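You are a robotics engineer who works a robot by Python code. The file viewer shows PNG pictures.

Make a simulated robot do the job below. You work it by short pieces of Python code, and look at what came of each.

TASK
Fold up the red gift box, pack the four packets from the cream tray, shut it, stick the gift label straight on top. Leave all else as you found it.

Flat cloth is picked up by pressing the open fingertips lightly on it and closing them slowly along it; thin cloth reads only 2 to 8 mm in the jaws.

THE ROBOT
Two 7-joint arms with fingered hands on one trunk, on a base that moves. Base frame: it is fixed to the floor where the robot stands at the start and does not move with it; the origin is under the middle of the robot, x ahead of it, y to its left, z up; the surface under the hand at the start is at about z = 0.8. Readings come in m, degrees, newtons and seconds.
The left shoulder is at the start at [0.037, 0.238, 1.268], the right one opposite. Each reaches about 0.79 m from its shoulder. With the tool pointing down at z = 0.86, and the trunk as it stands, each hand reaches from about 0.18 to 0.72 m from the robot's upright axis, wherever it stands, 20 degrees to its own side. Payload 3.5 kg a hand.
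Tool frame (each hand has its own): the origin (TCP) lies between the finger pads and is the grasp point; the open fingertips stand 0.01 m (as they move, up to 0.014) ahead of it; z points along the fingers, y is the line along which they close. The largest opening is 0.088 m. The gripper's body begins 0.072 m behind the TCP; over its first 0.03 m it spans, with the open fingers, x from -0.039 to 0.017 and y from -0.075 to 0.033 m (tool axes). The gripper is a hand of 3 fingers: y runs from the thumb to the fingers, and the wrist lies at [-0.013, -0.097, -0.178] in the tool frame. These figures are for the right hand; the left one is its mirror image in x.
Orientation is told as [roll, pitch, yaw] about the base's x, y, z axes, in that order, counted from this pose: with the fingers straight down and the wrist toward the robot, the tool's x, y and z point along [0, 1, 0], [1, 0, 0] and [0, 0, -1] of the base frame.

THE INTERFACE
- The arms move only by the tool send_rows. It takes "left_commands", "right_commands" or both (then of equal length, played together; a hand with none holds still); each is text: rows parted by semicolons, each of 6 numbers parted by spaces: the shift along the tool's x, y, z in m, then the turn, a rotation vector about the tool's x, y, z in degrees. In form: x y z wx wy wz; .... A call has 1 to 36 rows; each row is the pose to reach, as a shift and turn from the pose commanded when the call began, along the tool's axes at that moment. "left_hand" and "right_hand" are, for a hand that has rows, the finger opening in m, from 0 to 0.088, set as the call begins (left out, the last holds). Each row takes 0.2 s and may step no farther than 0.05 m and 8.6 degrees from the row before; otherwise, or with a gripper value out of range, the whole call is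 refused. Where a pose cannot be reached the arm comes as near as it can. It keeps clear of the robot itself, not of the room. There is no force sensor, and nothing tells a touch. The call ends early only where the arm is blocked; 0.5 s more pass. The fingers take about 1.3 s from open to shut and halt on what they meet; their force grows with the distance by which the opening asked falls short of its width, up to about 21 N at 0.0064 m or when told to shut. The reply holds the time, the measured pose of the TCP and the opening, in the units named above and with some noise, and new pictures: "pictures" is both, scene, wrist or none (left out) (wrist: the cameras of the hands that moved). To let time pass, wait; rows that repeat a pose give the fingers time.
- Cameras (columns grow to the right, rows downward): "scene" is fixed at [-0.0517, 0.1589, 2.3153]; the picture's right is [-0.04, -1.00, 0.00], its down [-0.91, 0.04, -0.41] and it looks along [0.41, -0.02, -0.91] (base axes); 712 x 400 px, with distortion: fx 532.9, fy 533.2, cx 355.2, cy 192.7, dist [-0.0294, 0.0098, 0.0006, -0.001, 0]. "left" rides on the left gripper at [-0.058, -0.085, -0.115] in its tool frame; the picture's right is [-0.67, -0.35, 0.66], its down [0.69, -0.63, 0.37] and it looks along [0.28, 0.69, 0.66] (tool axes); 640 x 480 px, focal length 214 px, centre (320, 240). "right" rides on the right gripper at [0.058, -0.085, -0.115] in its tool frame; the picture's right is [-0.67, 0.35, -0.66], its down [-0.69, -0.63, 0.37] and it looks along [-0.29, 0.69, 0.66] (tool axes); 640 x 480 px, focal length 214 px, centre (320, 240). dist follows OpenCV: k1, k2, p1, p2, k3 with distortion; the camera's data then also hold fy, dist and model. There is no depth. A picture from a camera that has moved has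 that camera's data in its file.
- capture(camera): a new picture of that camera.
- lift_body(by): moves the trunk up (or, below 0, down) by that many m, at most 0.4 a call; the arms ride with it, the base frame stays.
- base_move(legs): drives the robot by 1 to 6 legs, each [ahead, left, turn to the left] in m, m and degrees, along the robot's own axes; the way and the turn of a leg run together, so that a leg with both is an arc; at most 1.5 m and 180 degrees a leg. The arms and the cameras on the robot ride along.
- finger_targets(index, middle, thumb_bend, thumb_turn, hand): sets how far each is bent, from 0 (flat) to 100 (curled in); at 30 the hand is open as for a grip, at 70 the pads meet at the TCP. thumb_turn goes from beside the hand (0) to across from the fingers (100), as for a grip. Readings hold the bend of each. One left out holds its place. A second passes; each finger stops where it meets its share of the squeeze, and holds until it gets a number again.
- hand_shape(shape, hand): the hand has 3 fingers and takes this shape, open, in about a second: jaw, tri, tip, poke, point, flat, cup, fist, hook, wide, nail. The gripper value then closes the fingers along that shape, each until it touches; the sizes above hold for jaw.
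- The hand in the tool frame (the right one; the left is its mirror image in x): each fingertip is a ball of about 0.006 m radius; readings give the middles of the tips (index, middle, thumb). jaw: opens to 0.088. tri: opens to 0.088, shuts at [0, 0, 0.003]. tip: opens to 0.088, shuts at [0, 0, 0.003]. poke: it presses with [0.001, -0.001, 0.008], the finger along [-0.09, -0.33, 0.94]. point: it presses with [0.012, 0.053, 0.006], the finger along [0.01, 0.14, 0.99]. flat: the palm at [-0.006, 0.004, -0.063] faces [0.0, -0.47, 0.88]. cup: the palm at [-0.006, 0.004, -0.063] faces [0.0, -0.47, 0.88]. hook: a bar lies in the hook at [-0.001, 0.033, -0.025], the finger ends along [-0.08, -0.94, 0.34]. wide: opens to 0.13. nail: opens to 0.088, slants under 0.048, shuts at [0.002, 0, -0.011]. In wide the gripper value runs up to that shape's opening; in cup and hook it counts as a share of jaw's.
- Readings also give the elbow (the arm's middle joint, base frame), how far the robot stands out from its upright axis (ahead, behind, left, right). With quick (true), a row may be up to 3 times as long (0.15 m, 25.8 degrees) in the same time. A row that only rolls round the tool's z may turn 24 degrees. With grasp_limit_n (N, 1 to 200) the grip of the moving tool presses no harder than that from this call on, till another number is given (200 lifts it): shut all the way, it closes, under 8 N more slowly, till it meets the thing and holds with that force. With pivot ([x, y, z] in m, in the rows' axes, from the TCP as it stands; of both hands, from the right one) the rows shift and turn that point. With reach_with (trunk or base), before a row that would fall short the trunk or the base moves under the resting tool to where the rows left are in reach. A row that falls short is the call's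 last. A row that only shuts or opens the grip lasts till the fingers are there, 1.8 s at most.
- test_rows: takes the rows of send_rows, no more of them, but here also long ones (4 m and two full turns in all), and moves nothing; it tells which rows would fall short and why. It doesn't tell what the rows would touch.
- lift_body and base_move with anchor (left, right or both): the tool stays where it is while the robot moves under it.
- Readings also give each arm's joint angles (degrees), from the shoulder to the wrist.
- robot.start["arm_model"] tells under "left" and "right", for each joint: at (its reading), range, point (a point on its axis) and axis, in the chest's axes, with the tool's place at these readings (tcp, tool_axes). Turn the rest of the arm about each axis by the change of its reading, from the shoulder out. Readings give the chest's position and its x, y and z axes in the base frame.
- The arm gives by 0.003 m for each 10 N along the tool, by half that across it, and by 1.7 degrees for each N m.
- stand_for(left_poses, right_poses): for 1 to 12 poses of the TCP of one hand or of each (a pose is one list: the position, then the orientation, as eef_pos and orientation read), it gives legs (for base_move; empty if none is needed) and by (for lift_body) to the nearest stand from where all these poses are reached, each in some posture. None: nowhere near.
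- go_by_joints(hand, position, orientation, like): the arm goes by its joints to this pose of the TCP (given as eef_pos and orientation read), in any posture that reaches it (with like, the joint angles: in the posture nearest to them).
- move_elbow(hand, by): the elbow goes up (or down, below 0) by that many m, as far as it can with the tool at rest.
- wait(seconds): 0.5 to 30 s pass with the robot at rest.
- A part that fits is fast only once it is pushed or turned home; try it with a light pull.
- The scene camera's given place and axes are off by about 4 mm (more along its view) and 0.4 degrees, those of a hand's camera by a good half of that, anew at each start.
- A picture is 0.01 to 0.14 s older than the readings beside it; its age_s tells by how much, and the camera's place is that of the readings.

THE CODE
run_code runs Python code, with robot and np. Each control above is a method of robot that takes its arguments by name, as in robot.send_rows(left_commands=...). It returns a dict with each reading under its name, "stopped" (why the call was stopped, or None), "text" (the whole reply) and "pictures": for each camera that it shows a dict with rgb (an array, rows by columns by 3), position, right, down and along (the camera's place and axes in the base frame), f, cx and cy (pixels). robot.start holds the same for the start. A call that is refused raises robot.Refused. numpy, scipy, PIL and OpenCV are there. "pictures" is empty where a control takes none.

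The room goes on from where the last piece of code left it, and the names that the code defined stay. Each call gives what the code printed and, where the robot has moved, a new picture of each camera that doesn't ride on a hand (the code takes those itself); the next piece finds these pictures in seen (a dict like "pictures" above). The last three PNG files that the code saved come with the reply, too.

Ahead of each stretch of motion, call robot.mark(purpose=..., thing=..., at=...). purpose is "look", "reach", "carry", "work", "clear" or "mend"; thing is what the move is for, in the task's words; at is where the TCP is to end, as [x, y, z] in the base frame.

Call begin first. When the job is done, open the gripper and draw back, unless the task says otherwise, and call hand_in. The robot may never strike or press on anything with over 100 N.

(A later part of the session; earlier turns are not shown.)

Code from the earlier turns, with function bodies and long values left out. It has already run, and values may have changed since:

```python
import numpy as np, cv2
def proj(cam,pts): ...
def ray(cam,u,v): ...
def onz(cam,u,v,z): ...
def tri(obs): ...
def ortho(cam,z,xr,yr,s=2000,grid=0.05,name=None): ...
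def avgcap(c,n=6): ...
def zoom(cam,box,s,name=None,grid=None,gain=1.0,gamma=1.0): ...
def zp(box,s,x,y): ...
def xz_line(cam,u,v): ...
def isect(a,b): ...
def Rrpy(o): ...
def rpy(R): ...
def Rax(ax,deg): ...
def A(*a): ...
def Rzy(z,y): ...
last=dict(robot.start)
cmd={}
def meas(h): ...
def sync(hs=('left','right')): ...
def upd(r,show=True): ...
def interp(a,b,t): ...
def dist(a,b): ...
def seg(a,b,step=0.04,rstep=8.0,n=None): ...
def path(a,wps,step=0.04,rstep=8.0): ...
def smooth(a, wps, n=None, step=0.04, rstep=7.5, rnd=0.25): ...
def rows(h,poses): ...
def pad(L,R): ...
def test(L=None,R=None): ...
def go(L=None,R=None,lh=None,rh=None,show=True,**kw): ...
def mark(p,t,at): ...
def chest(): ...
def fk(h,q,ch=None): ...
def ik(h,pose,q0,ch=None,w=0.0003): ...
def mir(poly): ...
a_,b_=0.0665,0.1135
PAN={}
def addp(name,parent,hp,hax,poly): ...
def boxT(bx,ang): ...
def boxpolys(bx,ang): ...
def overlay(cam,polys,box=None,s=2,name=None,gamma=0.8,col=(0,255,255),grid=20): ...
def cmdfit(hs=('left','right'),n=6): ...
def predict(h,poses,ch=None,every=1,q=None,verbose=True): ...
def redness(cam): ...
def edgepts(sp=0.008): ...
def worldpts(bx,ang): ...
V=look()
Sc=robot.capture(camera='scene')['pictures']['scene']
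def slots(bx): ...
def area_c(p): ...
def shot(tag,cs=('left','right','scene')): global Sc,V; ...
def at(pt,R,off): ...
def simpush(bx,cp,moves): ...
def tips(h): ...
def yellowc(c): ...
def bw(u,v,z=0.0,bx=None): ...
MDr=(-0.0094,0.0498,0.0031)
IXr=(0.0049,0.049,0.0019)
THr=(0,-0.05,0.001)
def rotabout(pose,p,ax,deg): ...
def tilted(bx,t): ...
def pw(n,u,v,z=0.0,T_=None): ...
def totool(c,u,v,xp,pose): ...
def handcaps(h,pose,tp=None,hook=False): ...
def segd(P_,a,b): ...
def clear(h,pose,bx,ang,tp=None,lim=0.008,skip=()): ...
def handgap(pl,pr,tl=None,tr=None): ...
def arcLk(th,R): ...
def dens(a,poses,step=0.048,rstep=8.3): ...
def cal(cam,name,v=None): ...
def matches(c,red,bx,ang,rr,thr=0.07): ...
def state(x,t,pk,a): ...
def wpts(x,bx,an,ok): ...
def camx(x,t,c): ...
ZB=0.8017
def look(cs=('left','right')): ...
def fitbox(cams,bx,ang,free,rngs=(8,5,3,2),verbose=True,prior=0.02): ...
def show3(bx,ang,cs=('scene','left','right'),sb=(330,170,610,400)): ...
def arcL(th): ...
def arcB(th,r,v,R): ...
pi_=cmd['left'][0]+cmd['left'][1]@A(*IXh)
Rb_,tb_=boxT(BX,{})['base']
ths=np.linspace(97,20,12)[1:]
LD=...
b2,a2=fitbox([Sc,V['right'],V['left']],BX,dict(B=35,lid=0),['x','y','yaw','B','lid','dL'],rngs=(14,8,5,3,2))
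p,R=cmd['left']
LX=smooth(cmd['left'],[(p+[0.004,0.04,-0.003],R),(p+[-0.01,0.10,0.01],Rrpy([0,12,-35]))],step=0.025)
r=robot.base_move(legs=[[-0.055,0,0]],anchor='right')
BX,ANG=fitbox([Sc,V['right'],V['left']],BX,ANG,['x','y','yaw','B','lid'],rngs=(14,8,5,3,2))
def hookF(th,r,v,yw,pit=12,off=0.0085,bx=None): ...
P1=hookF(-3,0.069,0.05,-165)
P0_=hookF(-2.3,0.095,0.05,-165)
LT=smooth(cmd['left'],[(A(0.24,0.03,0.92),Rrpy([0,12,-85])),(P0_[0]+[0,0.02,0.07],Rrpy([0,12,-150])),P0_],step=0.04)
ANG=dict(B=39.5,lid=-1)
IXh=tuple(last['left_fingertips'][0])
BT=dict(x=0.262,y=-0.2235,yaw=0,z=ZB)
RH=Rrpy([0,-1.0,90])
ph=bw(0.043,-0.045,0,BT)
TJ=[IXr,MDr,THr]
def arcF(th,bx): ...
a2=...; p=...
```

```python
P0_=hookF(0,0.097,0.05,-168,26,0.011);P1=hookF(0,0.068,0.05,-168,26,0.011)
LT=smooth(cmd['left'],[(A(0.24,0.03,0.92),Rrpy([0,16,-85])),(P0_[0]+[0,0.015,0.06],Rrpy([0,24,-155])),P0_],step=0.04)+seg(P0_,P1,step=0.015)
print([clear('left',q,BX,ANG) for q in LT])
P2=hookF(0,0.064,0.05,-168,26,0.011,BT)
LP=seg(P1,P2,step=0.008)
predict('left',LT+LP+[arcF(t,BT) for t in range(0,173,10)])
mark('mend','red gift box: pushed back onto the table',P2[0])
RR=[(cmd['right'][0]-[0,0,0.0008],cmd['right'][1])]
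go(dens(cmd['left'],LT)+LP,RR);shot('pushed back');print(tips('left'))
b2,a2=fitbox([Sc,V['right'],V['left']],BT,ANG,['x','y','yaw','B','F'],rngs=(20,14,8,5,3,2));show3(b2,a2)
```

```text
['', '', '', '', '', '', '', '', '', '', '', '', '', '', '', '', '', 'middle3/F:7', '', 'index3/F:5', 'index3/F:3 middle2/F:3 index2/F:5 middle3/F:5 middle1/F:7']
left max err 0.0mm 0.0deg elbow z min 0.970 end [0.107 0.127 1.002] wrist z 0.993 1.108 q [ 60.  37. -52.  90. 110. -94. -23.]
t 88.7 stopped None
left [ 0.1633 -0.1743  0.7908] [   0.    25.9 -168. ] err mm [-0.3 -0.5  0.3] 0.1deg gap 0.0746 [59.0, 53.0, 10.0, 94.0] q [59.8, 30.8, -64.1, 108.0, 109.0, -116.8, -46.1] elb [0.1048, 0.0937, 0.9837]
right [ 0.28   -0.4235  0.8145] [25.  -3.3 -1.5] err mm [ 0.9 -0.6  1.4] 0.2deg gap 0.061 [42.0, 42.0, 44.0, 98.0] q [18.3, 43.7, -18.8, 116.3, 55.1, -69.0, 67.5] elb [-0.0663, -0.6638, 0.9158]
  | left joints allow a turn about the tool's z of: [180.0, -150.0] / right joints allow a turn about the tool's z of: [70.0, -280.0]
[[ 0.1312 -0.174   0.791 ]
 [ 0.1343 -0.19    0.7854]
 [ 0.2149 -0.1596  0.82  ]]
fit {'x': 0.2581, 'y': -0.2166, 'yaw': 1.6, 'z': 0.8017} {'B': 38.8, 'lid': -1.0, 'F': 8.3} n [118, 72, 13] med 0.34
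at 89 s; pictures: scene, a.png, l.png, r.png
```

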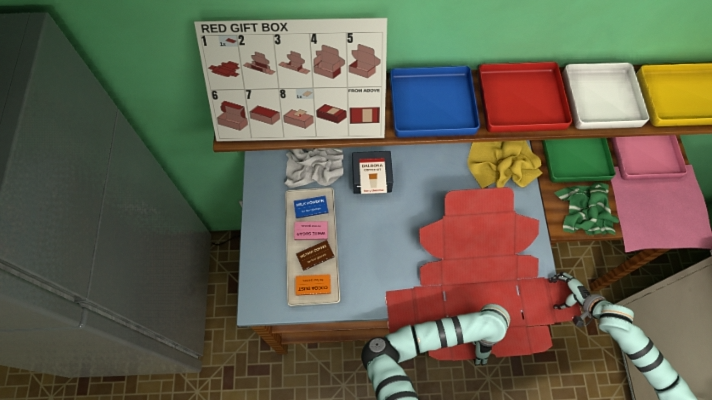

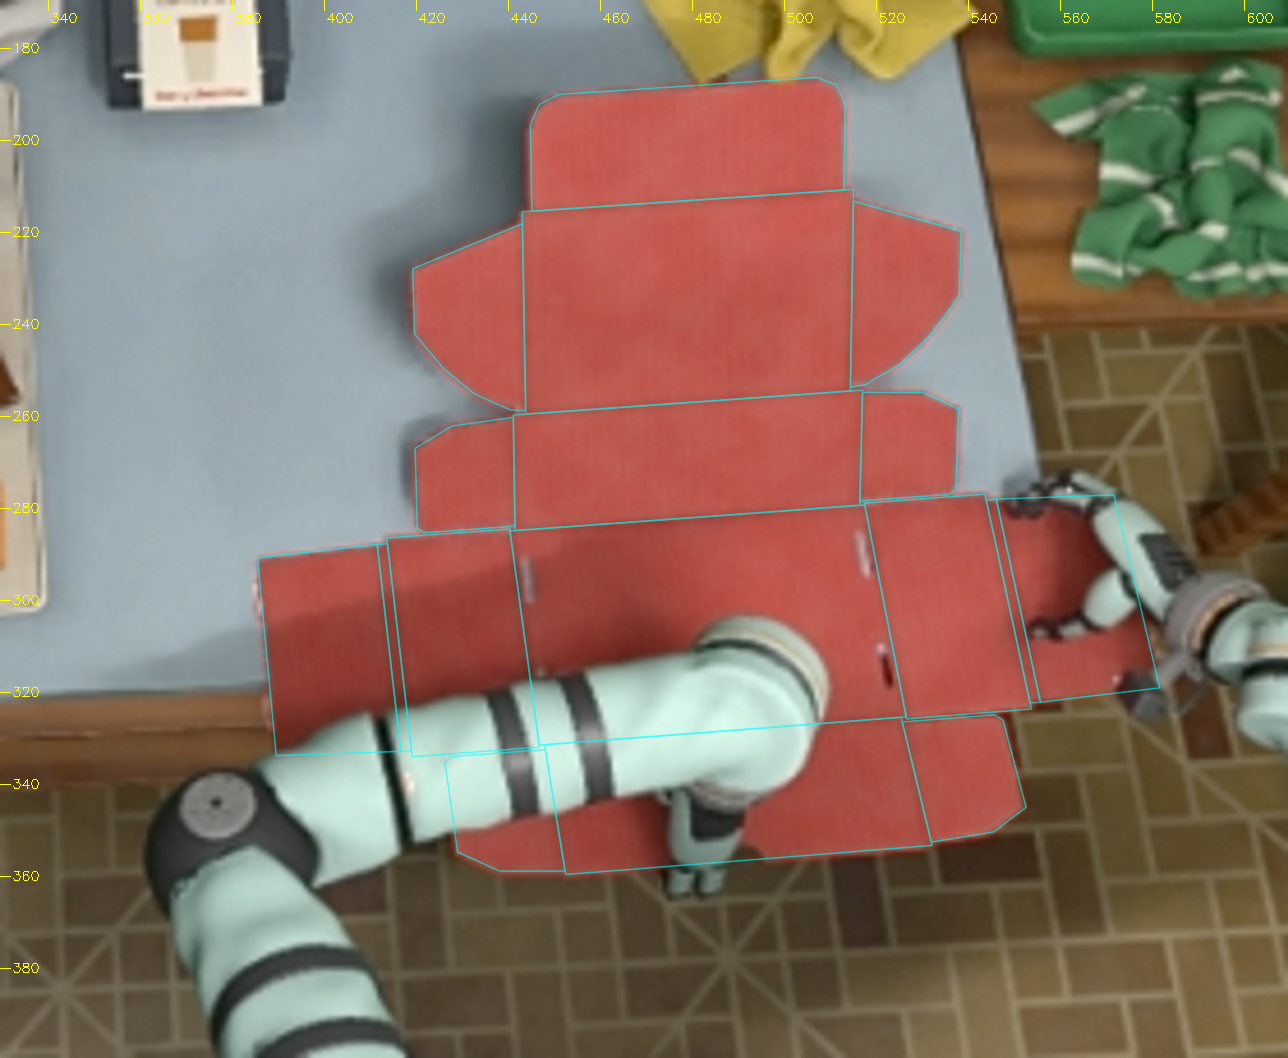

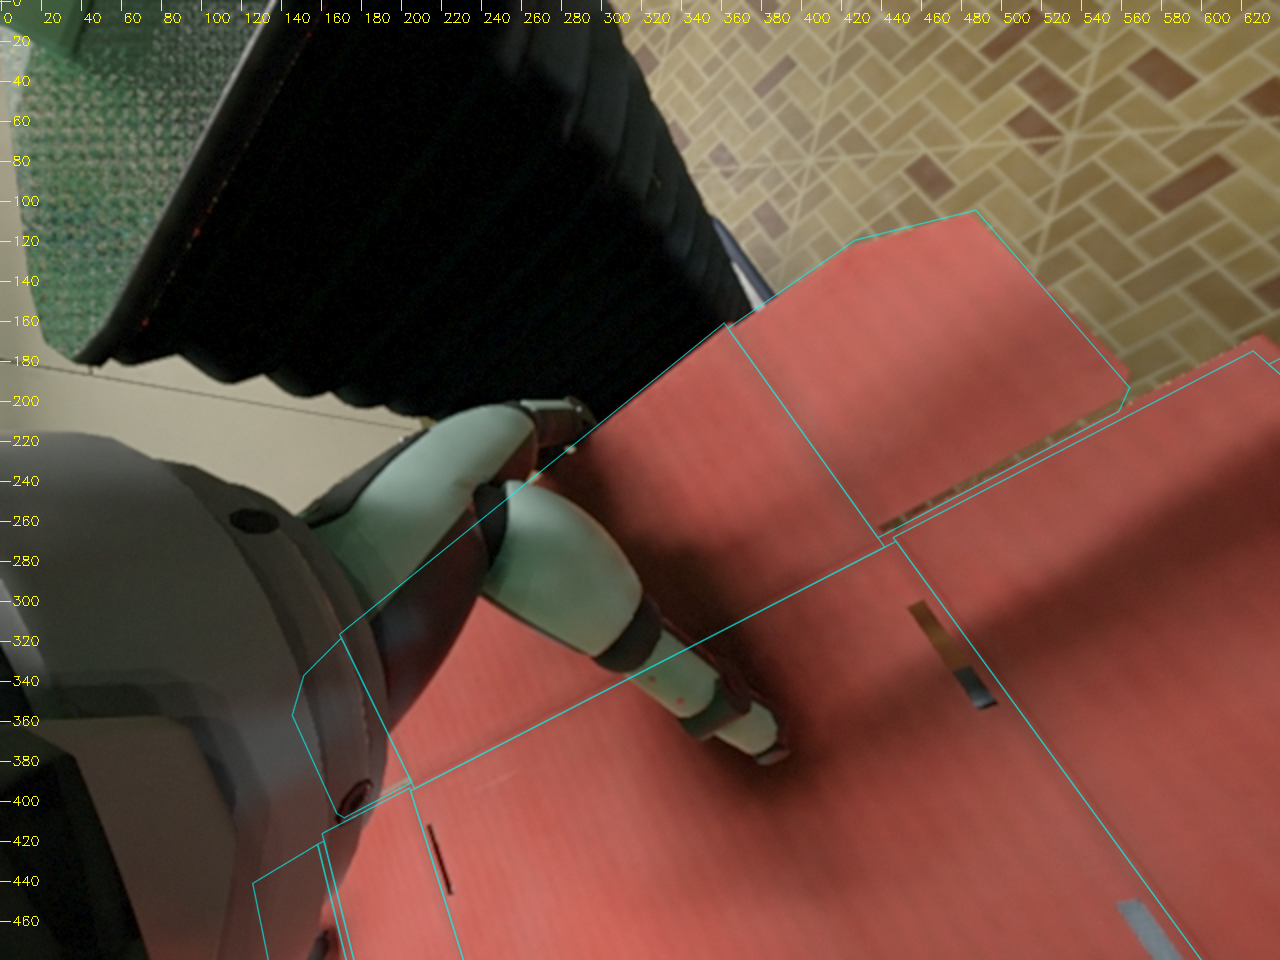

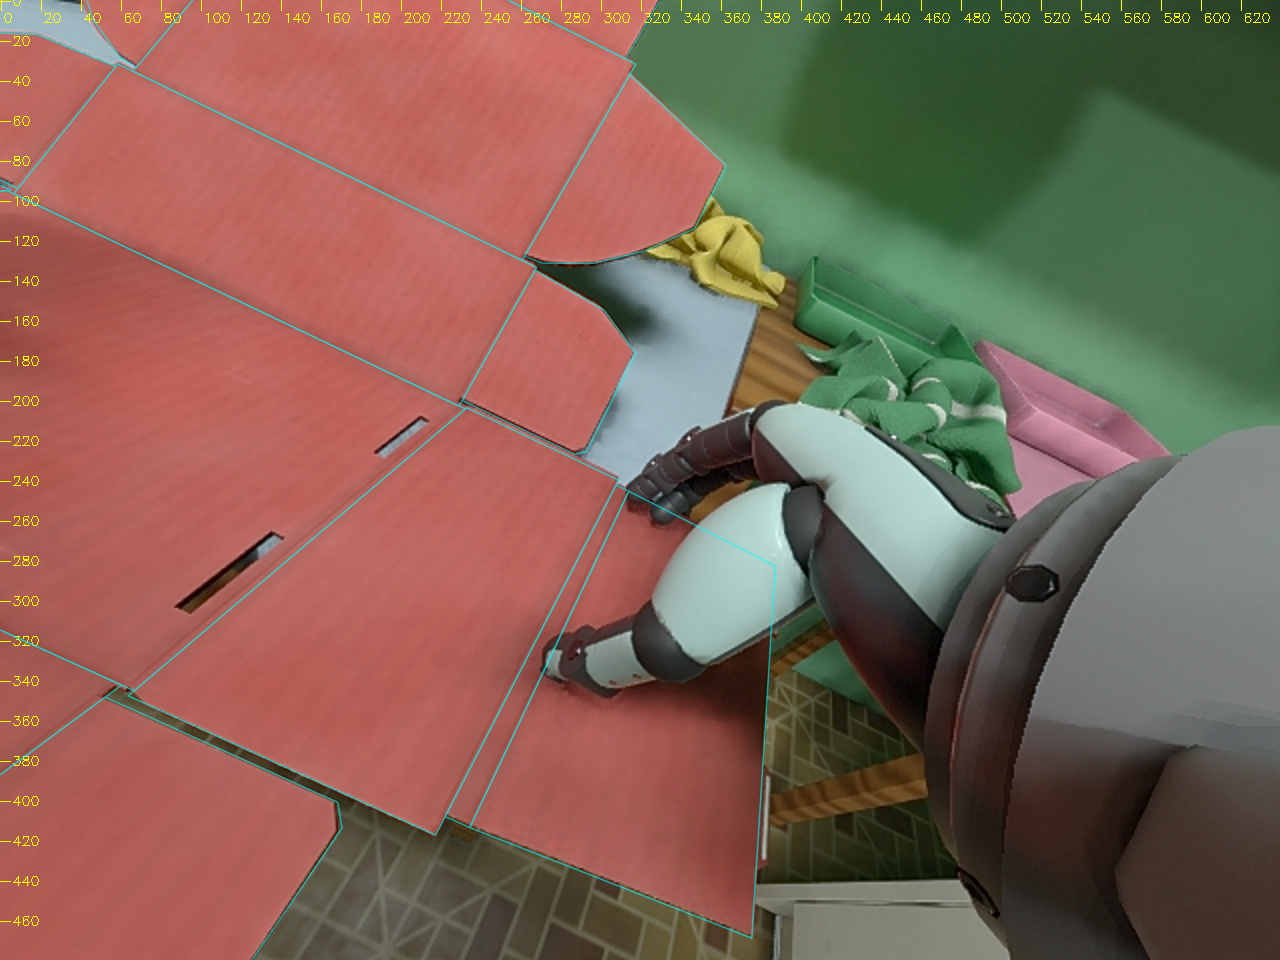

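```python
import inspect
BX=dict(b2);ANG=dict(a2)
shot('ctx2')
show3(BX,ANG)
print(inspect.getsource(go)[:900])
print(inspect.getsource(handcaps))
print(PAN)
print(last.keys())
```

```text
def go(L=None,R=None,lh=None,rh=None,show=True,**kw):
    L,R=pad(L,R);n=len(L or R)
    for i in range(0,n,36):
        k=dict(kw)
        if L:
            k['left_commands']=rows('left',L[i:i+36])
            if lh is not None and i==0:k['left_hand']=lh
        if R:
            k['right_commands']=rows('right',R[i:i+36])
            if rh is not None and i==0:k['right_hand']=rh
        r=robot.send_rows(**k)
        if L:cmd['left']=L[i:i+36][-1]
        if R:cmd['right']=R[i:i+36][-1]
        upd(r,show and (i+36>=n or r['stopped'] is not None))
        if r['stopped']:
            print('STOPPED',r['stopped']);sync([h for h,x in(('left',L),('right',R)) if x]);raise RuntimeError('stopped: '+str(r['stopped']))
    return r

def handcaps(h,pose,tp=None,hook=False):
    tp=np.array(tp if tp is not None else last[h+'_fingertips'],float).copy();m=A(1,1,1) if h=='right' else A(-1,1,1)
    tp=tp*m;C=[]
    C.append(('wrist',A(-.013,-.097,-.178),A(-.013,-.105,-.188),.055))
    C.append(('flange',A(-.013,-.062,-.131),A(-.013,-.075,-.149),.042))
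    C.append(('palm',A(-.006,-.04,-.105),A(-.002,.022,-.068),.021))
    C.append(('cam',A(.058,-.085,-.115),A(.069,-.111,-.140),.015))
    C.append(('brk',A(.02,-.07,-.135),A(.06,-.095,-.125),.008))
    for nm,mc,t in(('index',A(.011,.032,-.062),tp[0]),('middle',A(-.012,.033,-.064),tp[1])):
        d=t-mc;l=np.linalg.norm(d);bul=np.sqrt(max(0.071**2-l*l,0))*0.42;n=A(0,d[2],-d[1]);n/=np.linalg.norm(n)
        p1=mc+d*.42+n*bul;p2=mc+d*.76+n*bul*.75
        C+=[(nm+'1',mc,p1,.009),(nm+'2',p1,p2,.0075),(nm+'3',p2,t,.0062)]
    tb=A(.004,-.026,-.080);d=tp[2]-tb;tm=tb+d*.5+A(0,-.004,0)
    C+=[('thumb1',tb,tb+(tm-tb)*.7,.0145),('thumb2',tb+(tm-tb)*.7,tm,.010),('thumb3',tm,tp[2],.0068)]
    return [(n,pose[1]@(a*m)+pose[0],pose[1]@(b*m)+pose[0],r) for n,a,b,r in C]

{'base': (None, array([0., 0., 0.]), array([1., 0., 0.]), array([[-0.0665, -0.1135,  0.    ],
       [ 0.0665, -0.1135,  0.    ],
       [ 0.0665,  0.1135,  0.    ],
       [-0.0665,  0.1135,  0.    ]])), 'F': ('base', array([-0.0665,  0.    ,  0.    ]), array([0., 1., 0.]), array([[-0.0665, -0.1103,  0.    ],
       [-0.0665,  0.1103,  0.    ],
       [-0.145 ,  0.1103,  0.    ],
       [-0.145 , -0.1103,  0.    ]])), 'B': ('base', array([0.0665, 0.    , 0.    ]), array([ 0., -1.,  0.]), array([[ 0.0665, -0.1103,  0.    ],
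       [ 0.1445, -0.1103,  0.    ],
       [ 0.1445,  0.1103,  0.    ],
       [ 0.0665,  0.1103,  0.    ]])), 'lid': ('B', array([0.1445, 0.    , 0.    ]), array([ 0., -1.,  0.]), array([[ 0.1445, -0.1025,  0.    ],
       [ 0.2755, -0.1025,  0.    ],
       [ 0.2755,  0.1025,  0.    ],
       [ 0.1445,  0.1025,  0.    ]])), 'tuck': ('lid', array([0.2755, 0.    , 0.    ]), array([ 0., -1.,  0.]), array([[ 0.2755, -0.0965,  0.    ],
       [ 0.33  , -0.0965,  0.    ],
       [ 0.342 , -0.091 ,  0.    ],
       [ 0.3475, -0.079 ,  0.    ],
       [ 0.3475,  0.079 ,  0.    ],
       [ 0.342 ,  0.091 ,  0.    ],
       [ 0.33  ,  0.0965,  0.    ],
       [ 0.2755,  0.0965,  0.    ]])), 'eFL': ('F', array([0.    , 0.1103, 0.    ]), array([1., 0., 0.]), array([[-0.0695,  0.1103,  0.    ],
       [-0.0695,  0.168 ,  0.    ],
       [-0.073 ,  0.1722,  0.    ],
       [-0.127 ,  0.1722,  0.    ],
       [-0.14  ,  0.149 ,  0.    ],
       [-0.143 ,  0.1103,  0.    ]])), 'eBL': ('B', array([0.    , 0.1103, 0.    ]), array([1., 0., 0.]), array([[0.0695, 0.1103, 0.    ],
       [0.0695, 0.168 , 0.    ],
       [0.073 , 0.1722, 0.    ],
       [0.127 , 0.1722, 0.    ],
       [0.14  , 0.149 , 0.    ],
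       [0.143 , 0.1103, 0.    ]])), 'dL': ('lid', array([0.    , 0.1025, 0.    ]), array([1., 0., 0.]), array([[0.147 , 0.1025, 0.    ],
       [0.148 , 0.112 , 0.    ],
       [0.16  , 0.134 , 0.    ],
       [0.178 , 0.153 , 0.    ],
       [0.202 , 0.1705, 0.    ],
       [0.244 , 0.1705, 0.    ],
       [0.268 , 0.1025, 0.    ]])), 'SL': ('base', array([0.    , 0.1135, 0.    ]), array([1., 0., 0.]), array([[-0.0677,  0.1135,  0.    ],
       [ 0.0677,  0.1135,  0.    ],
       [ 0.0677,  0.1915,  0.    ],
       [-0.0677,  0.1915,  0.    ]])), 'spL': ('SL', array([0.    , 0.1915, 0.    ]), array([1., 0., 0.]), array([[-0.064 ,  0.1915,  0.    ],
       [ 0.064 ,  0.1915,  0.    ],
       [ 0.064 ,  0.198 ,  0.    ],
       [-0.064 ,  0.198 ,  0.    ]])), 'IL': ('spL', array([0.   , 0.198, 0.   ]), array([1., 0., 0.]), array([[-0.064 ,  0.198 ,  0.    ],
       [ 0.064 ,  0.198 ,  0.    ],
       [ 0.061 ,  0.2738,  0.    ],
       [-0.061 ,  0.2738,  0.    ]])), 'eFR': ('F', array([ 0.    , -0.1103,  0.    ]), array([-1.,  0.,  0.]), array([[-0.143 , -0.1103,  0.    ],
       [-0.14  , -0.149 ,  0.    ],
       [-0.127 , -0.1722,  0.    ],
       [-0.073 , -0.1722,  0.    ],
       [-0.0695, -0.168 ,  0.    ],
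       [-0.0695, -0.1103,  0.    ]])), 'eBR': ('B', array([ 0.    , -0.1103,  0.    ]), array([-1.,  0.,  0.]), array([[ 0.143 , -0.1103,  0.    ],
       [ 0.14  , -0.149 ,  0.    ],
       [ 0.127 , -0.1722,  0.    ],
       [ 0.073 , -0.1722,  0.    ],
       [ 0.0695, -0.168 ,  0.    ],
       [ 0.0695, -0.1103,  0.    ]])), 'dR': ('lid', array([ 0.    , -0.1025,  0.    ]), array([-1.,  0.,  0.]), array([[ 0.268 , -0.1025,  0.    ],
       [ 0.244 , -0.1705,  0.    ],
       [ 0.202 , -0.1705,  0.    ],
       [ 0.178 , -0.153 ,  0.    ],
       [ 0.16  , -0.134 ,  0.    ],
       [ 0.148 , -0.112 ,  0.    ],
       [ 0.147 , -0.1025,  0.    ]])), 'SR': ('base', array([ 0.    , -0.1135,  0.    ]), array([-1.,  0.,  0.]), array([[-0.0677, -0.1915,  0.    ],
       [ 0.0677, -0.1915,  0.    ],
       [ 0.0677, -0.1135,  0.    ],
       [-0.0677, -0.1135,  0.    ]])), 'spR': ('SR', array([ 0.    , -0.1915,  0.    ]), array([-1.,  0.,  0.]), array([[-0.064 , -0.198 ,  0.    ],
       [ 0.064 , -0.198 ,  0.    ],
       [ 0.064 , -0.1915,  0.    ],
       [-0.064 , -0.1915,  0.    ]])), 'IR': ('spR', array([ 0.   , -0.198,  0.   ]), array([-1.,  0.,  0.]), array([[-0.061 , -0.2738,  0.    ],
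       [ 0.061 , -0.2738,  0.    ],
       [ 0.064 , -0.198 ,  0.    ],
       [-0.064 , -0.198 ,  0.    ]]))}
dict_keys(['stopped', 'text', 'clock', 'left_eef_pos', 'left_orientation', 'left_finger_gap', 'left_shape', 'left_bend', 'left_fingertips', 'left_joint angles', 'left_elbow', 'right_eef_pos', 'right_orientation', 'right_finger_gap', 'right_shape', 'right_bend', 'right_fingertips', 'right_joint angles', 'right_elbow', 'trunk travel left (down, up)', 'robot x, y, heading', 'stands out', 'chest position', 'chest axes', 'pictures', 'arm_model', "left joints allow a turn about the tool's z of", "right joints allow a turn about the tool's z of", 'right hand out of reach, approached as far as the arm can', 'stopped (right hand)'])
at 89 s; pictures: a.png, l.png, r.png
```

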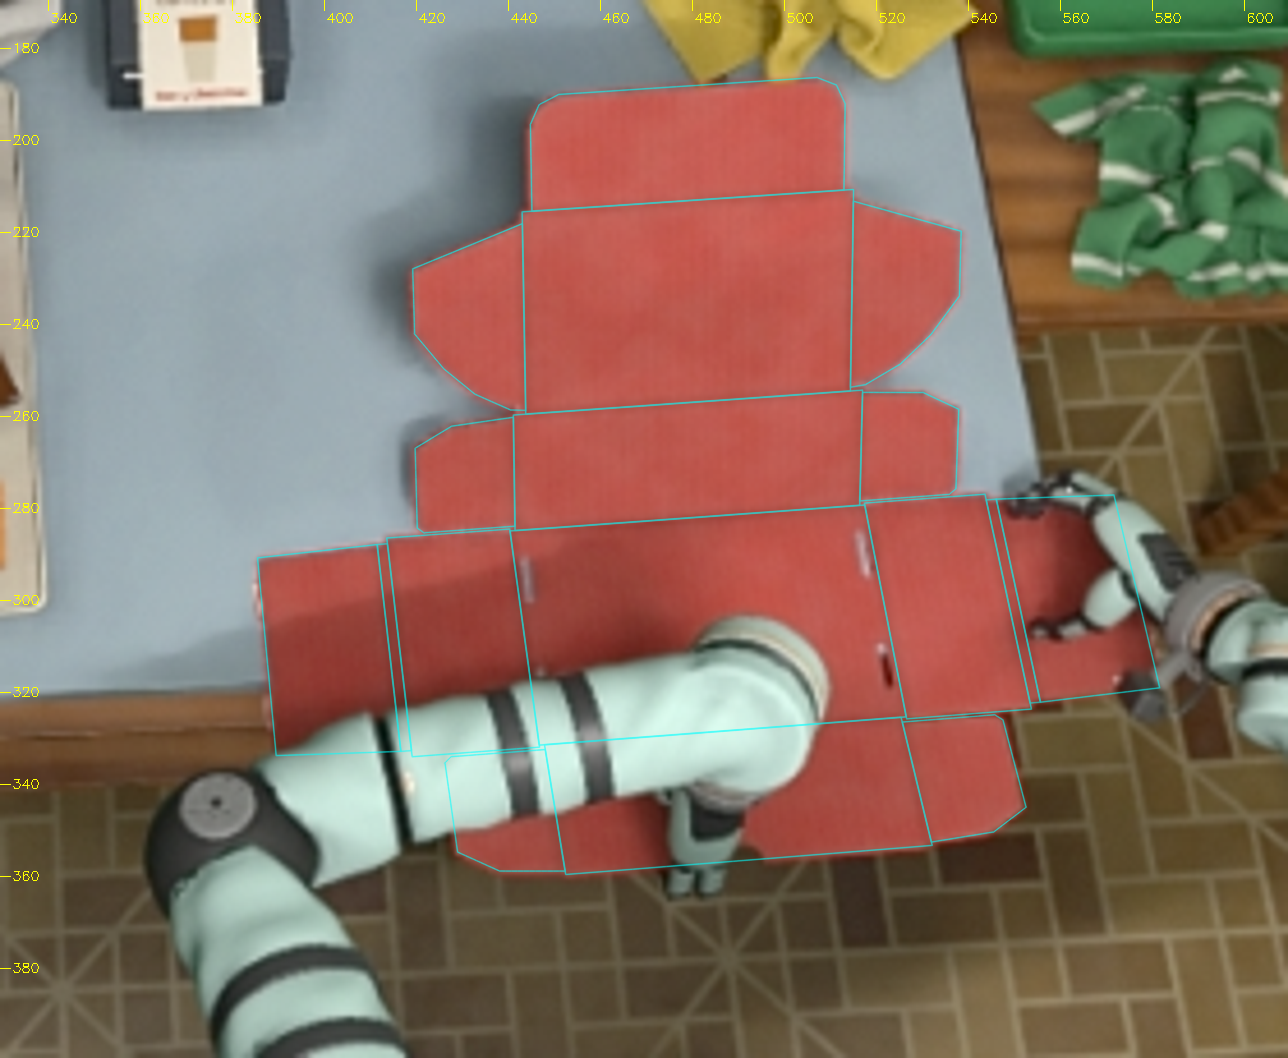

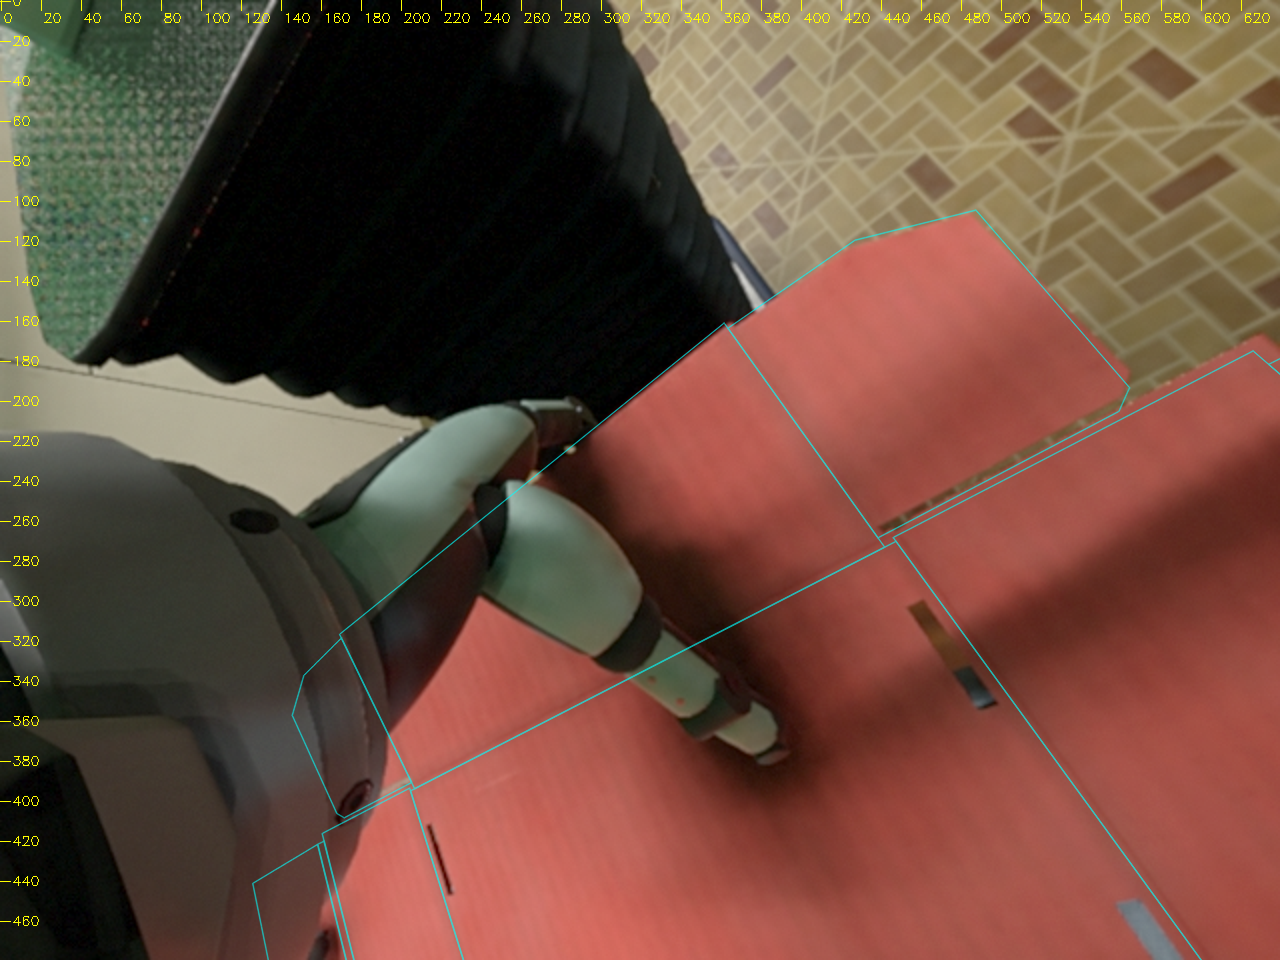

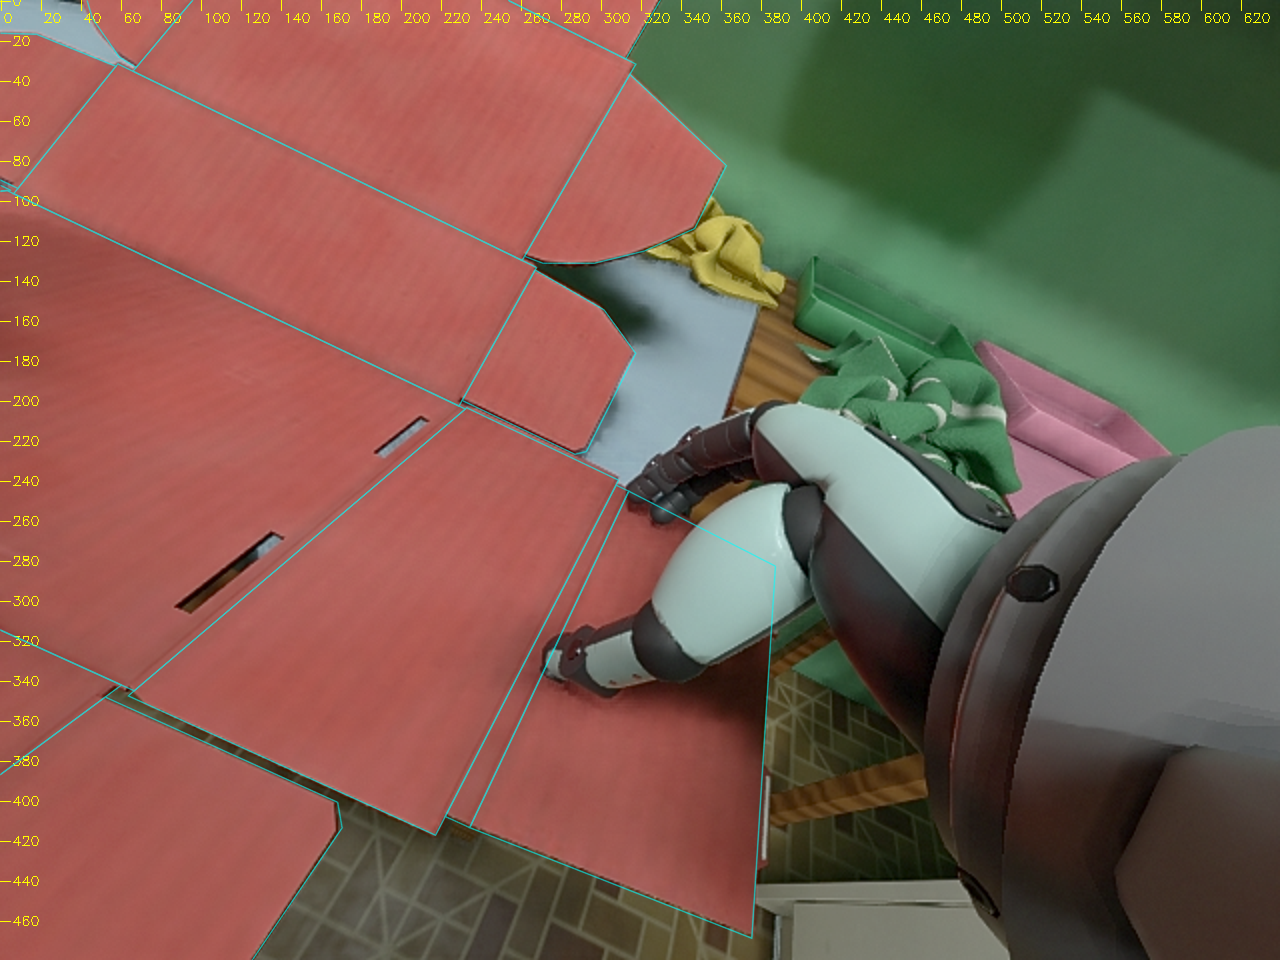

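```python
RH=Rrpy([0,-1,90+BX['yaw']]);ph=bw(0.043,-0.045,0,BX);ph[2]=0.809
p0,R0=cmd['right']
wp=[(p0+A(0,0.01,0.035),interp((p0,R0),(ph,RH),0.15)[1]),(ph+A(-0.005,-0.02,0.045),interp((p0,R0),(ph,RH),0.9)[1]),(ph+A(0,0,0.012),RH)]
PR=smooth(cmd['right'],wp)+[(ph+A(0,0,0.004),RH),(ph,RH)]
print(len(PR));print(test(R=PR)[:300])
o=predict('right',PR)
for i,p in enumerate(PR):
    print(i,p[0].round(3),clear('right',p,BX,ANG,TJ),'|',np.round(handgap(cmd['left'],p,None,TJ)[0],3))
for th in range(0,175,12):
    p=arcF(th,BX);an=dict(ANG,F=th)
    print(th,p[0].round(3),np.round(rpy(p[1])),clear('left',p,BX,an),'|',handgap(p,(ph,RH),None,TJ), '|', clear('right',(ph,RH),BX,an,TJ))
```

```text
16
every row is in reach
right fingertips at the last pose, as now bent (base frame): [[0.297, -0.224, 0.806], [0.311, -0.223, 0.807], [0.302, -0.297, 0.807]]
right max err 0.0mm 0.0deg elbow z min 0.923 end [ 0.1   -0.546  0.963] wrist z 0.974 1.018 q [ 55.  28. -40.  80. 103. -86. -24.]
0 [ 0.279 -0.42   0.824]  | 0.167
1 [ 0.28  -0.412  0.837]  | 0.167
2 [ 0.281 -0.402  0.843]  | 0.164
3 [ 0.282 -0.389  0.846]  | 0.16
4 [ 0.284 -0.377  0.849]  | 0.156
5 [ 0.286 -0.363  0.85 ]  | 0.152
6 [ 0.288 -0.35   0.851]  | 0.147
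7 [ 0.29  -0.336  0.851]  | 0.135
8 [ 0.292 -0.323  0.852]  | 0.123
9 [ 0.293 -0.309  0.851]  | 0.112
10 [ 0.296 -0.296  0.849]  | 0.103
11 [ 0.298 -0.282  0.846]  | 0.095
12 [ 0.301 -0.267  0.832]  | 0.088
13 [ 0.302 -0.26   0.821]  | 0.081
14 [ 0.302 -0.26   0.813] middle3/base:2 thumb3/base:2 index3/base:3 thumb3/TABLE:4 middle3/TABLE:5 index3/TABLE:6 | 0.08
15 [ 0.302 -0.26   0.809] middle3/base:-2 thumb3/base:-2 index3/base:-1 thumb3/TABLE:0 middle3/TABLE:1 index3/TABLE:2 middle3/B:8 | 0.079
0 [ 0.154 -0.176  0.793] [   0.   26. -166.] middle3/F:0 middle2/F:1 index3/F:3 index2/F:5 thumb3/base:8 | (np.float64(0.08582062228984455), 'thumb3', 'index2') | middle3/base:-2 thumb3/base:-2 index3/base:-1 thumb3/TABLE:0 middle3/TABLE:1 index3/TABLE:2 middle3/B:8
12 [ 0.155 -0.175  0.808] [  -0.   24. -165.] middle3/F:-1 index3/F:1 middle2/F:1 index2/F:5 | (np.float64(0.08588438631192022), 'thumb3', 'index2') | middle3/base:-2 thumb3/base:-2 index3/base:-1 thumb3/TABLE:0 middle3/TABLE:1 index3/TABLE:2 middle3/B:8
24 [ 0.158 -0.174  0.821] [   0.   22. -163.] middle3/F:0 index3/F:1 middle2/F:2 index2/F:7 | (np.float64(0.08315517141592255), 'thumb3', 'index1') | middle3/base:-2 thumb3/base:-2 index3/base:-1 thumb3/TABLE:0 middle3/TABLE:1 index3/TABLE:2 middle3/B:8
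36 [ 0.165 -0.173  0.832] [   0.   21. -162.] middle3/F:0 index3/F:1 middle2/F:4 | (np.float64(0.07975674964665158), 'thumb3', 'index1') | middle3/base:-2 thumb3/base:-2 index3/base:-1 thumb3/TABLE:0 middle3/TABLE:1 index3/TABLE:2 middle3/B:8
48 [ 0.173 -0.172  0.842] [   0.   19. -160.] middle3/F:-1 index3/F:1 middle2/F:6 | (np.float64(0.07603630824263233), 'thumb3', 'index1') | middle3/base:-2 thumb3/base:-2 index3/base:-1 thumb3/TABLE:0 middle3/TABLE:1 index3/TABLE:2 middle3/B:8
60 [ 0.183 -0.171  0.85 ] [   0.   17. -158.] middle3/F:-1 index3/F:1 | (np.float64(0.0725249639130849), 'thumb3', 'index1') | middle3/base:-2 thumb3/base:-2 index3/base:-1 thumb3/TABLE:0 middle3/TABLE:1 index3/TABLE:2 middle3/B:8
72 [ 0.194 -0.167  0.856] [   0.   16. -151.] middle3/F:-3 index3/F:1 | (np.float64(0.07715196559739759), 'thumb3', 'index1') | middle3/base:-2 thumb3/base:-2 index3/base:-1 thumb3/TABLE:0 middle3/TABLE:1 index3/TABLE:2 middle3/B:8
84 [ 0.206 -0.162  0.859] [   0.   14. -144.] middle3/F:-5 index3/F:1 | (np.float64(0.08267034442471571), 'thumb3', 'index1') | middle3/base:-2 thumb3/base:-2 index3/base:-1 thumb3/TABLE:0 middle3/TABLE:1 index3/TABLE:2 middle3/B:8
96 [ 0.218 -0.158  0.86 ] [   0.   13. -137.] middle3/F:-6 index3/F:1 | (np.float64(0.0860772673837732), 'middle3', 'index1') | middle3/base:-2 thumb3/base:-2 index3/base:-1 thumb3/TABLE:0 middle3/TABLE:1 index3/TABLE:2 middle3/B:8
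108 [ 0.23  -0.154  0.858] [   0.   12. -130.] middle3/F:-5 index3/F:1 middle2/F:8 | (np.float64(0.07263810328574974), 'middle3', 'index1') | middle3/base:-2 thumb3/base:-2 index3/base:-1 thumb3/TABLE:0 middle3/TABLE:1 index3/TABLE:2 middle3/B:8
120 [ 0.24  -0.151  0.855] [   0.   12. -123.] middle3/F:-6 index3/F:2 middle2/F:8 | (np.float64(0.06065333815058408), 'middle3', 'index1') | middle3/base:-2 thumb3/base:-2 index3/base:-1 thumb3/TABLE:0 middle3/TABLE:1 index3/TABLE:2 middle3/B:8
132 [ 0.248 -0.148  0.848] [   0.   12. -119.] middle3/F:-5 index3/F:3 | (np.float64(0.050909018715383676), 'middle3', 'index1') | middle3/base:-2 thumb3/base:-2 index3/base:-1 thumb3/TABLE:0 middle3/TABLE:1 index3/TABLE:2 middle3/B:8
144 [ 0.255 -0.146  0.84 ] [  -0.   12. -114.] middle3/F:-2 index3/F:4 | (np.float64(0.043666138266818304), 'middle3', 'index1') | middle3/base:-2 thumb3/base:-2 index3/base:-1 thumb3/TABLE:0 middle3/TABLE:1 index3/TABLE:2 middle3/B:8
156 [ 0.259 -0.144  0.831] [   0.   12. -110.] middle3/F:1 index3/F:5 | (np.float64(0.03896387229726162), 'middle2', 'index1') | middle3/base:-2 thumb3/base:-2 index3/base:-1 thumb3/TABLE:0 middle3/TABLE:1 index3/TABLE:2 middle3/B:8
168 [ 0.262 -0.142  0.821] [   0.   12. -105.] middle3/F:5 index3/F:6 | (np.float64(0.034611548805370124), 'middle2', 'index1') | middle3/base:-2 thumb3/base:-2 index3/base:-1 thumb3/TABLE:0 middle3/TABLE:1 index3/TABLE:2 middle3/B:8
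at 89 s; pictures: scene
```

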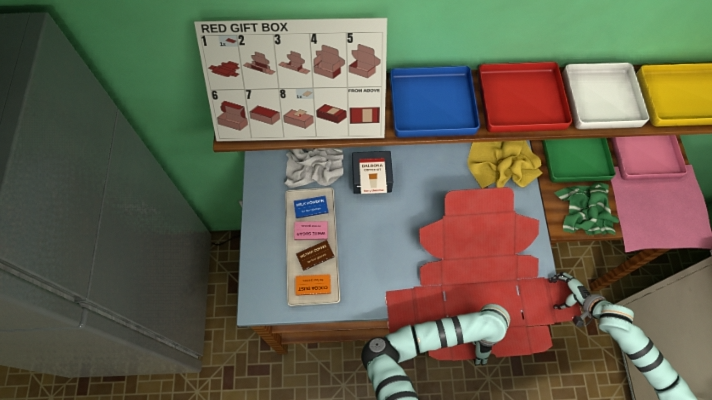

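```python
mark('reach','red gift box (hold the base)',ph)
go(R=PR,rh=0.088)
shot('hold3')
b3,a3=fitbox([V['scene'],V['left'],V['right']],BX,ANG,['x','y','yaw','B','F'])
show3(b3,a3)
```

```text
t 92.4 stopped None
left [ 0.1633 -0.174   0.7908] [   0.    25.8 -168. ] err mm [-0.3 -0.2  0.3] 25.2deg gap 0.074 [60.0, 53.0, 10.0, 94.0] q [59.8, 30.9, -64.1, 108.2, 109.0, -116.8, -45.9] elb [0.1048, 0.0937, 0.9837]
right [ 0.3037 -0.2604  0.8118] [-0.1 -1.4 91.8] err mm [ 1.4 -0.1  2.8] 25.1deg gap 0.083 [30.0, 30.0, 34.0, 97.0] q [56.1, 29.5, -42.8, 80.4, 104.2, -83.5, -24.5] elb [0.1038, -0.5505, 0.9692]
  | right joints allow a turn about the tool's z of: [80.0, -80.0]
fit {'x': 0.2593, 'y': -0.2156, 'yaw': 1.4, 'z': 0.8017} {'B': 39.1, 'lid': -1.0, 'F': 12.0} n [110, 13, 69] med 0.38
at 92 s; pictures: scene, a.png, l.png, r.png
```

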